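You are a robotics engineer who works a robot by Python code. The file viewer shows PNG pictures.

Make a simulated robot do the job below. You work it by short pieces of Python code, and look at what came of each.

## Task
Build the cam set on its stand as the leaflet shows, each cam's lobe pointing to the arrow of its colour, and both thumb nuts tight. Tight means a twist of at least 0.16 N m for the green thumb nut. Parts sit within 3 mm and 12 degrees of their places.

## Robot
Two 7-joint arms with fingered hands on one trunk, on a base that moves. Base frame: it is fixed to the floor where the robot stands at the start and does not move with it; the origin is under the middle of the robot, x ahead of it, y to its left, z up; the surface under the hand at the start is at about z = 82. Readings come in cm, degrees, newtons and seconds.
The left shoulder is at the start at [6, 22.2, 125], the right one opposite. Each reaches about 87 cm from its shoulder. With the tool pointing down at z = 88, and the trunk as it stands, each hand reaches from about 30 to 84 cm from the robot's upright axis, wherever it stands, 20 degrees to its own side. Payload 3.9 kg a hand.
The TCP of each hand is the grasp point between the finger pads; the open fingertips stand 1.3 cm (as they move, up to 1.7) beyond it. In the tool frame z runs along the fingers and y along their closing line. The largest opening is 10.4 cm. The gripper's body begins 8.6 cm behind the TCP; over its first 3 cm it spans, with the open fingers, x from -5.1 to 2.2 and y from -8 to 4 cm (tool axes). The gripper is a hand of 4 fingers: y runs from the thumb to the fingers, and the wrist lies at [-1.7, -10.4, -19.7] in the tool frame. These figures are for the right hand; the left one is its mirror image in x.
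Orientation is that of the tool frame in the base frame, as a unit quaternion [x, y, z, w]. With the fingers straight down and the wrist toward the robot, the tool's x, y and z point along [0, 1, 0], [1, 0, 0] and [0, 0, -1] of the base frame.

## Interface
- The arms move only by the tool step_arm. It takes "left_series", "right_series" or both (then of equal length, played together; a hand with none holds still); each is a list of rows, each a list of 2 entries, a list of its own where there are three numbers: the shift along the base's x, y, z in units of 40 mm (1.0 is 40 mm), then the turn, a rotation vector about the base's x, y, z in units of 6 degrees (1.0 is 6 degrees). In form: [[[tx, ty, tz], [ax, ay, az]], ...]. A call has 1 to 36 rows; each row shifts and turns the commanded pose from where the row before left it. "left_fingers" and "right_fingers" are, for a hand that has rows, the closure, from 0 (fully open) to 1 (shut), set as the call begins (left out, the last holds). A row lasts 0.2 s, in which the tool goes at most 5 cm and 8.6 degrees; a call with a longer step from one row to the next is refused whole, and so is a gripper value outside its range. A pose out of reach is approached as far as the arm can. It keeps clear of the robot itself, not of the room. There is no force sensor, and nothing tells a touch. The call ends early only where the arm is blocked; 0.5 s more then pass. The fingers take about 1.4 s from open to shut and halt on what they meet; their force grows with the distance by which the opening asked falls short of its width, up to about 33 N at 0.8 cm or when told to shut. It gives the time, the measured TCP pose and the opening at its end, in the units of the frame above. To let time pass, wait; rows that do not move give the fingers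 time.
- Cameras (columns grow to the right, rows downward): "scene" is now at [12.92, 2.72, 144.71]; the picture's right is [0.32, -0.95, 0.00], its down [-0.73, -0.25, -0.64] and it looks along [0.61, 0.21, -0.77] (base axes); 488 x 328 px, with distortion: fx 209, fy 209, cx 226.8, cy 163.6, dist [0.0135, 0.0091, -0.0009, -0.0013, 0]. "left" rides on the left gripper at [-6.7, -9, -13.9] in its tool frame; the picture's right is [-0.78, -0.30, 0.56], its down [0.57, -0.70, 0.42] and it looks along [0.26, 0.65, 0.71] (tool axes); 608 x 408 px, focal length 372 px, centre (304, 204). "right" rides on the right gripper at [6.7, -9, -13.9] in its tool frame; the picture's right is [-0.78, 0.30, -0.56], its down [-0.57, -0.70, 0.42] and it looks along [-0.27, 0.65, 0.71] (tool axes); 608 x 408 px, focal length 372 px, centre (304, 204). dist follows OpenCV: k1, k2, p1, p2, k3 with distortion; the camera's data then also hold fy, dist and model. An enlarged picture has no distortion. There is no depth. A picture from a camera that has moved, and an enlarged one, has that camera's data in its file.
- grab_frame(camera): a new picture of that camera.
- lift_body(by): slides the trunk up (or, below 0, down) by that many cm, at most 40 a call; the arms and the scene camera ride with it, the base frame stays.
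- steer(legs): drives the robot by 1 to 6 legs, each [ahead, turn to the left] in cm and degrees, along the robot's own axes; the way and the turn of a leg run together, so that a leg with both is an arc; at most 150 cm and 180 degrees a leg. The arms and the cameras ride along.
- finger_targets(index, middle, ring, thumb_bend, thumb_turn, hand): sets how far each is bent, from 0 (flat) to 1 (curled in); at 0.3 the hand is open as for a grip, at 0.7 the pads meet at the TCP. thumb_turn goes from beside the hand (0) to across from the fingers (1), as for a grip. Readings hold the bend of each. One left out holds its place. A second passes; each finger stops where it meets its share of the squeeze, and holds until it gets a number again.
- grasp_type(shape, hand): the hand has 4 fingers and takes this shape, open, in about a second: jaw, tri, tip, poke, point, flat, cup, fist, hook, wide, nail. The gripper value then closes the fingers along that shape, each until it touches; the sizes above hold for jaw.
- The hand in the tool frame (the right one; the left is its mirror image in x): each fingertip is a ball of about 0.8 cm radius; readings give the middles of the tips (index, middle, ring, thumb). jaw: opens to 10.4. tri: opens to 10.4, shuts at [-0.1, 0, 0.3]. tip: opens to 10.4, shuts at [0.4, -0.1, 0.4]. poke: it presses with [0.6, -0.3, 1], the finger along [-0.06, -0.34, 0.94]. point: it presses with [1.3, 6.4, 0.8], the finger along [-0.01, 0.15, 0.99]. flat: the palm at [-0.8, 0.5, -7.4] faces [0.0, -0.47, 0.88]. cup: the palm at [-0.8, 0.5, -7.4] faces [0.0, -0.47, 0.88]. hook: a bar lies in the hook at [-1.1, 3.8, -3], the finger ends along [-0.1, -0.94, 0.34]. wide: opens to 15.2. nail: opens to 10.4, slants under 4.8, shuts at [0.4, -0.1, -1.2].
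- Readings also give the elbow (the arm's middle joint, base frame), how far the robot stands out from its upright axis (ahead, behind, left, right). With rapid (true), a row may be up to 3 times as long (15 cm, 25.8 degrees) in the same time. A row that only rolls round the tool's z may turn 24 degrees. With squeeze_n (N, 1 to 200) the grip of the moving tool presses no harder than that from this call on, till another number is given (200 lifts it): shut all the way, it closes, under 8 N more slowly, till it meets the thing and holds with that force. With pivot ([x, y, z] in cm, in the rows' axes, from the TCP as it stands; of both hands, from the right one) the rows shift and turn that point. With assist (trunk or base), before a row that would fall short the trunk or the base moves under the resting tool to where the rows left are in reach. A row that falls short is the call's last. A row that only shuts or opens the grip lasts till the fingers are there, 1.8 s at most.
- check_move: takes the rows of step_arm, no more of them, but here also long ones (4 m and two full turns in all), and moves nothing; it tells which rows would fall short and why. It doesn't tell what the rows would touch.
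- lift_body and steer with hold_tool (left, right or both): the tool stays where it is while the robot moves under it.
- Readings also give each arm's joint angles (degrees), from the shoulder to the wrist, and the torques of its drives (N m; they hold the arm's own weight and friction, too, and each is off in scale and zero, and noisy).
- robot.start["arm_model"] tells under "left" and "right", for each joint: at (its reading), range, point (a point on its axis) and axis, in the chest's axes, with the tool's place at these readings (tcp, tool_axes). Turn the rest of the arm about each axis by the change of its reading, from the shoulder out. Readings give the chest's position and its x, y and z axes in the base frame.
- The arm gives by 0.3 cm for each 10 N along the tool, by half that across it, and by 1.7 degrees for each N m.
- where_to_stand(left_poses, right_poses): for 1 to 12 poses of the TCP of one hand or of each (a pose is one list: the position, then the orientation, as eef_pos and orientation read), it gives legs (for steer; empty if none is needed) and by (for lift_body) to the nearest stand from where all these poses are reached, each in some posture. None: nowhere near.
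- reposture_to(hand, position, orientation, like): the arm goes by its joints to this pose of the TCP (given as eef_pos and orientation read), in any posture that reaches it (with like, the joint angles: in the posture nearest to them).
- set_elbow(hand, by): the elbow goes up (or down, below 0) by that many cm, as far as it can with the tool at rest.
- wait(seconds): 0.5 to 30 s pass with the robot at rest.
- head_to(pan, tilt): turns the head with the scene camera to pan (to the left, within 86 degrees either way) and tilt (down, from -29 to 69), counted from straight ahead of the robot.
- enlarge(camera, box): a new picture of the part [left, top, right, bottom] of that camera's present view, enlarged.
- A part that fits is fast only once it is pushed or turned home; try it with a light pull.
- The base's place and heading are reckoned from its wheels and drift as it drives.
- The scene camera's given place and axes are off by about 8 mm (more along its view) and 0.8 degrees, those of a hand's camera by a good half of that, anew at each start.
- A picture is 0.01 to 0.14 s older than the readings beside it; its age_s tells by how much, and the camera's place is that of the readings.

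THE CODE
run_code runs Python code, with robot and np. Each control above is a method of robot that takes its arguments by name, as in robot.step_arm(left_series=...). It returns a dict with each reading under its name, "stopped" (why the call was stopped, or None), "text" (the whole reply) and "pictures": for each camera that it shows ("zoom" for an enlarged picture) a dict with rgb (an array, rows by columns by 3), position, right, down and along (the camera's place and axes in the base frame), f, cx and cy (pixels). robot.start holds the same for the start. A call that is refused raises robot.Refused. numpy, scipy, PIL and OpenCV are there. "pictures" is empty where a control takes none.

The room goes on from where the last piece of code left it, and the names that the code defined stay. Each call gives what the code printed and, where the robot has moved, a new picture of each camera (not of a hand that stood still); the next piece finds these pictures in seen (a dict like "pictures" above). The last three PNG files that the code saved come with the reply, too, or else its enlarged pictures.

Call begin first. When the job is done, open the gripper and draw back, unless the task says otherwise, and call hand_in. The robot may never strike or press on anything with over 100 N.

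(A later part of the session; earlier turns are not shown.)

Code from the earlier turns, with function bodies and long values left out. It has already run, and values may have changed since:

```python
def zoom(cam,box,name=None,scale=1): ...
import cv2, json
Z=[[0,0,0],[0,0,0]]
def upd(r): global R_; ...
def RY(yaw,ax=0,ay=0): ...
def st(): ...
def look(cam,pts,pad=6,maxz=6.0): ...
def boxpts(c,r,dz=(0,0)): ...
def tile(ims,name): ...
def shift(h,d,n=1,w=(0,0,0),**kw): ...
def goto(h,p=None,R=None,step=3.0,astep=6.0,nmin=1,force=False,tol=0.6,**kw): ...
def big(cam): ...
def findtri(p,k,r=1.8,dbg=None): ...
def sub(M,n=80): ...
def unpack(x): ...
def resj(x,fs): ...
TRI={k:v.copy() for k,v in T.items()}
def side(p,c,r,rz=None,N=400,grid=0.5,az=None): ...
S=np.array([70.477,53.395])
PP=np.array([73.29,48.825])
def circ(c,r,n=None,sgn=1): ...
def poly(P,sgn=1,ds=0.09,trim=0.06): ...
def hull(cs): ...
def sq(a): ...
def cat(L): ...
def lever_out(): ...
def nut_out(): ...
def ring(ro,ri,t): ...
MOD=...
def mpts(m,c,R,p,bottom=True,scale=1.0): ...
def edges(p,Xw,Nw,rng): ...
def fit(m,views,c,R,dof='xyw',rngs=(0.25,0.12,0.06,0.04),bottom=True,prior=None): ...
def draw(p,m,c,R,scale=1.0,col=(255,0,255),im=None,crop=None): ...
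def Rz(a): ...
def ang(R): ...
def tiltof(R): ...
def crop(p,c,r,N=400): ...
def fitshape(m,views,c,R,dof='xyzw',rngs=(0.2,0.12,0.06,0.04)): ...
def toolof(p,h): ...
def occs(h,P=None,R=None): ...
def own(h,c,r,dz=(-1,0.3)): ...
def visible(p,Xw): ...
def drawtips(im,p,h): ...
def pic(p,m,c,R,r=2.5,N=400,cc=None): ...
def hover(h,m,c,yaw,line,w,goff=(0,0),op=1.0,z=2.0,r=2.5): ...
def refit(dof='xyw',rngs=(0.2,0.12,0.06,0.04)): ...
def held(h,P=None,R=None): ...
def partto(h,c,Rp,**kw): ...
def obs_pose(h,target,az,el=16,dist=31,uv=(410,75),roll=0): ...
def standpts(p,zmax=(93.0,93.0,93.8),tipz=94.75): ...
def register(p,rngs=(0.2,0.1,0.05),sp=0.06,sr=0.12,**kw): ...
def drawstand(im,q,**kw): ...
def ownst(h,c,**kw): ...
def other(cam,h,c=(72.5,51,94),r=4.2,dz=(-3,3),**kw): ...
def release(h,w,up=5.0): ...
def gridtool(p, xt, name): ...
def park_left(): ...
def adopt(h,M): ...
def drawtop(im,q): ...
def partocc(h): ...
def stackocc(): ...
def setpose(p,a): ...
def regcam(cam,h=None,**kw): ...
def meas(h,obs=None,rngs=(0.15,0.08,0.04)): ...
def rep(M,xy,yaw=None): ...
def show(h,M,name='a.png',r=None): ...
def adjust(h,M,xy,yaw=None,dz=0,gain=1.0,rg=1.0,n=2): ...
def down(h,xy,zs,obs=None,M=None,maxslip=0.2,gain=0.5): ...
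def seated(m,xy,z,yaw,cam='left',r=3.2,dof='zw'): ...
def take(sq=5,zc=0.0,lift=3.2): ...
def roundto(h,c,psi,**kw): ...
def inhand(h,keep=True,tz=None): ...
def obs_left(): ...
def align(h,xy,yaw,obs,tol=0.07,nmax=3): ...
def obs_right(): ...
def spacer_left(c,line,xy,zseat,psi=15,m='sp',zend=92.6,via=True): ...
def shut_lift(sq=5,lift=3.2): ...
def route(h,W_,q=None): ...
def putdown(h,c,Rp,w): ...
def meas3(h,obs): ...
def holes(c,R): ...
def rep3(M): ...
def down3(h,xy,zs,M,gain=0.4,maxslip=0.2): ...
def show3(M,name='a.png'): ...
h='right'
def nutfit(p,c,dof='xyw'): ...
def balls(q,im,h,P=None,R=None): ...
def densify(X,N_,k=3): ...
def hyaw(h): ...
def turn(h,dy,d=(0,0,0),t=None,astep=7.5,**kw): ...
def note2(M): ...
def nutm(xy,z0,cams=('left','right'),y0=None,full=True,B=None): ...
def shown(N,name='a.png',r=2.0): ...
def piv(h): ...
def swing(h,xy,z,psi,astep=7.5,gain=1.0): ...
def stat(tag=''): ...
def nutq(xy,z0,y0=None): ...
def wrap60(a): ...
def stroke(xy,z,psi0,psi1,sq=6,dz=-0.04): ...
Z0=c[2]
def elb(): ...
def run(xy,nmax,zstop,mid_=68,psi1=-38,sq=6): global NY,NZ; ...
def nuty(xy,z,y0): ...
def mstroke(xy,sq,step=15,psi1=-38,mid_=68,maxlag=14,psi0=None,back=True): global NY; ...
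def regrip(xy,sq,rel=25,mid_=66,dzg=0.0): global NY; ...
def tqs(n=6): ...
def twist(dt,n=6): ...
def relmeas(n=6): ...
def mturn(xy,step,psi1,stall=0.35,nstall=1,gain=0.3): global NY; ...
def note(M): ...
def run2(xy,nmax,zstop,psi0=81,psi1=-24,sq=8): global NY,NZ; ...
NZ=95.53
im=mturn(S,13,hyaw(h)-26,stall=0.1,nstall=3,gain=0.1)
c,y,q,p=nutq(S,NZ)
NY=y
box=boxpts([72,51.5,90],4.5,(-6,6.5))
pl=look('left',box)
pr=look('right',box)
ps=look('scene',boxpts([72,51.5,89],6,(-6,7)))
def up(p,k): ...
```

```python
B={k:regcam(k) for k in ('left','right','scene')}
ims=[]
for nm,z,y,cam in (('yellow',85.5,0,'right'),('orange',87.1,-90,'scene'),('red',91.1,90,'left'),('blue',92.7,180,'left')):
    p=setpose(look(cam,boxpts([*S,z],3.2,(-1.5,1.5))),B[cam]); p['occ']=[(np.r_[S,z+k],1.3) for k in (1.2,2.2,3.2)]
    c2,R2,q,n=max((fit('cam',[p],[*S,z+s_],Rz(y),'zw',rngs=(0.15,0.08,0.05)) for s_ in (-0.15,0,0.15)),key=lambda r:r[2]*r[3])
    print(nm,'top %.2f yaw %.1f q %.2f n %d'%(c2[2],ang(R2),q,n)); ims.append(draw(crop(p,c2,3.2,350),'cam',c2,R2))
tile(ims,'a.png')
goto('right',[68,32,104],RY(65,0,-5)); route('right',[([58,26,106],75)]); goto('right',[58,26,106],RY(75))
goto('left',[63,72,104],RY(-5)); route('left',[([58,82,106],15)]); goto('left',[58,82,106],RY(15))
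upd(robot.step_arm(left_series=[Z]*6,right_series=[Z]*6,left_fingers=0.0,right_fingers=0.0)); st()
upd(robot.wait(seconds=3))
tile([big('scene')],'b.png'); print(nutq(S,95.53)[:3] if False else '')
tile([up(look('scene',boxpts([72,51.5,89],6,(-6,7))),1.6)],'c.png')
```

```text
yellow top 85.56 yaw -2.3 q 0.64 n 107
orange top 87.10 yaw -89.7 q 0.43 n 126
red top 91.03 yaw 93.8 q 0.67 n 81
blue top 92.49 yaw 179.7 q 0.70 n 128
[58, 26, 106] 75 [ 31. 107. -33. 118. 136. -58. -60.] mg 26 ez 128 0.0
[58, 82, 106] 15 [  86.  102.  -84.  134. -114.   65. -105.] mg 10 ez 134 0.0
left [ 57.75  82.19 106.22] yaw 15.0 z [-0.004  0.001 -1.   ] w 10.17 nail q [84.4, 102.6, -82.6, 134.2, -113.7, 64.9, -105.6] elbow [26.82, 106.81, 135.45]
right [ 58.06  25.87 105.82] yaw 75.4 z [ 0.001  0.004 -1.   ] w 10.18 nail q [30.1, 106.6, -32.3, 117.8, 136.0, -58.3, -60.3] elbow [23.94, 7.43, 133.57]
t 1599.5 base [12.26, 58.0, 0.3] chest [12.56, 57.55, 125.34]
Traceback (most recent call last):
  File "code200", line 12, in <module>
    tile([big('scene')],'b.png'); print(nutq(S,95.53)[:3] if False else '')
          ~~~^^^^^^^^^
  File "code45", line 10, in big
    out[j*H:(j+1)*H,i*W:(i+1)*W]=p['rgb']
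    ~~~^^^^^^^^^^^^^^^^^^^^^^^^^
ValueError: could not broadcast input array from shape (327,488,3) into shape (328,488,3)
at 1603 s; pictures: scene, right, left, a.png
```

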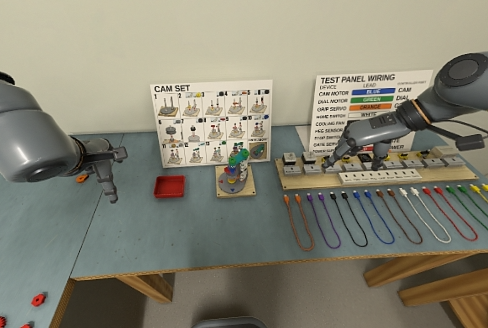

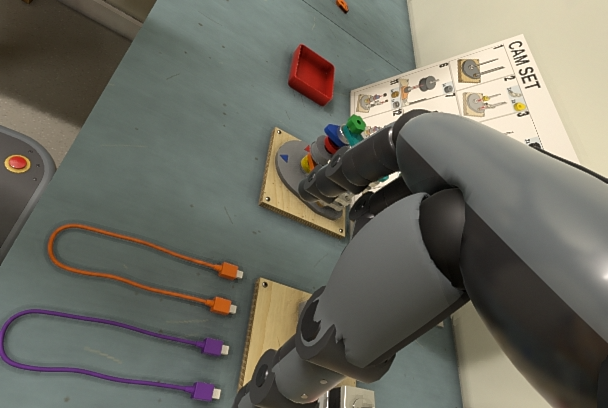

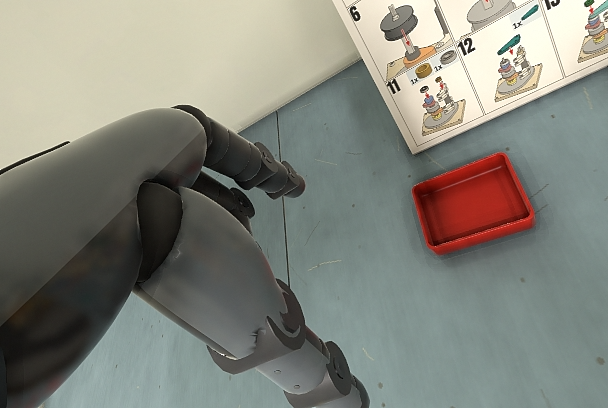

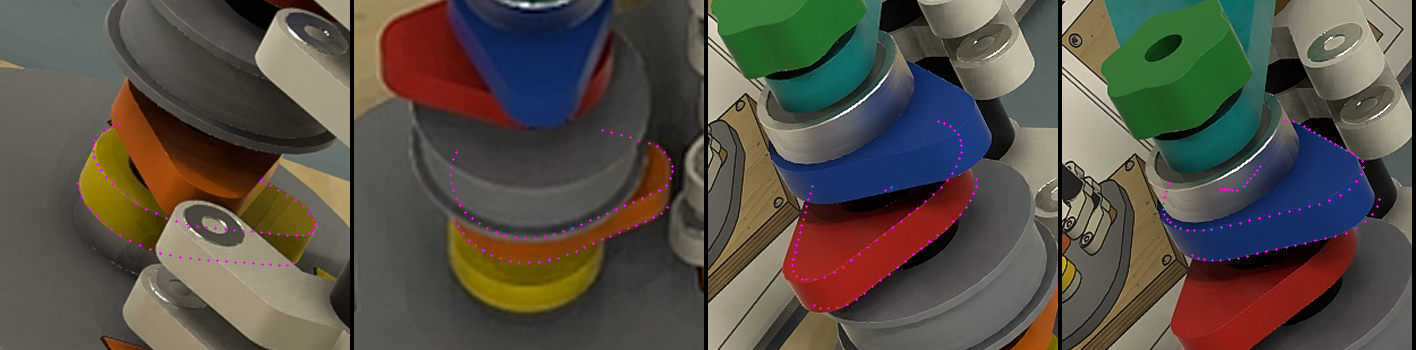

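```python
tile([up(look('scene',boxpts([72,51.5,89],6,(-6,7))),1.6)],'c.png')
tile([up(zoom('scene',[130,60,488,300]),2)],'b.png')
```

```text
at 1603 s; pictures: c.png, b.png
```

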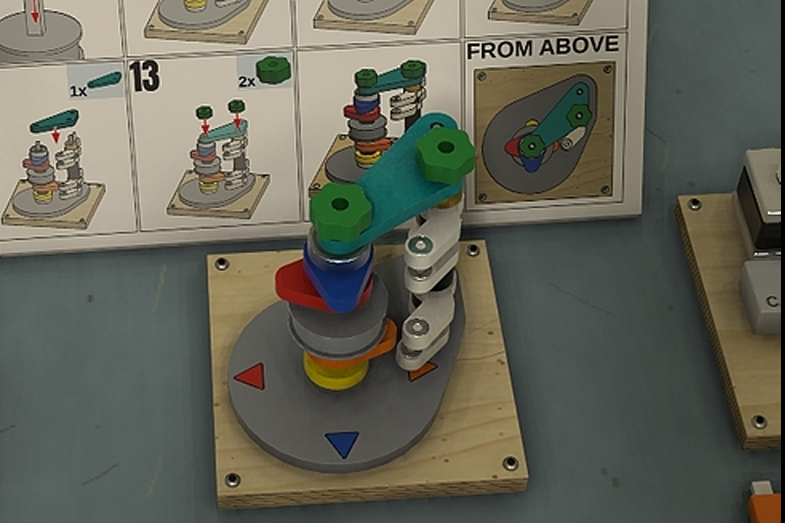

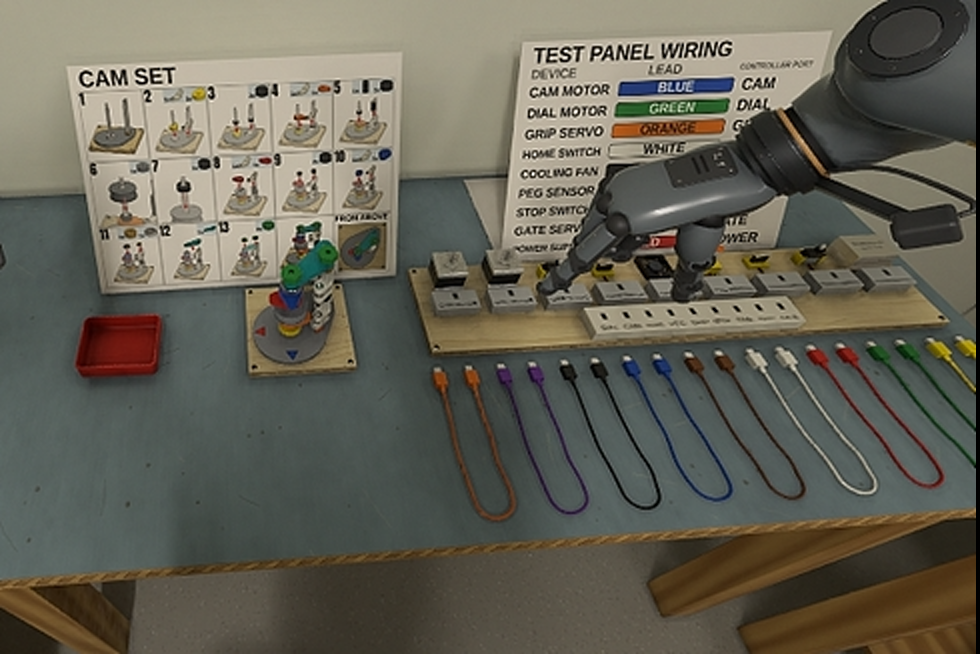

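Request:
hand_in()

```text
Handed in.
```

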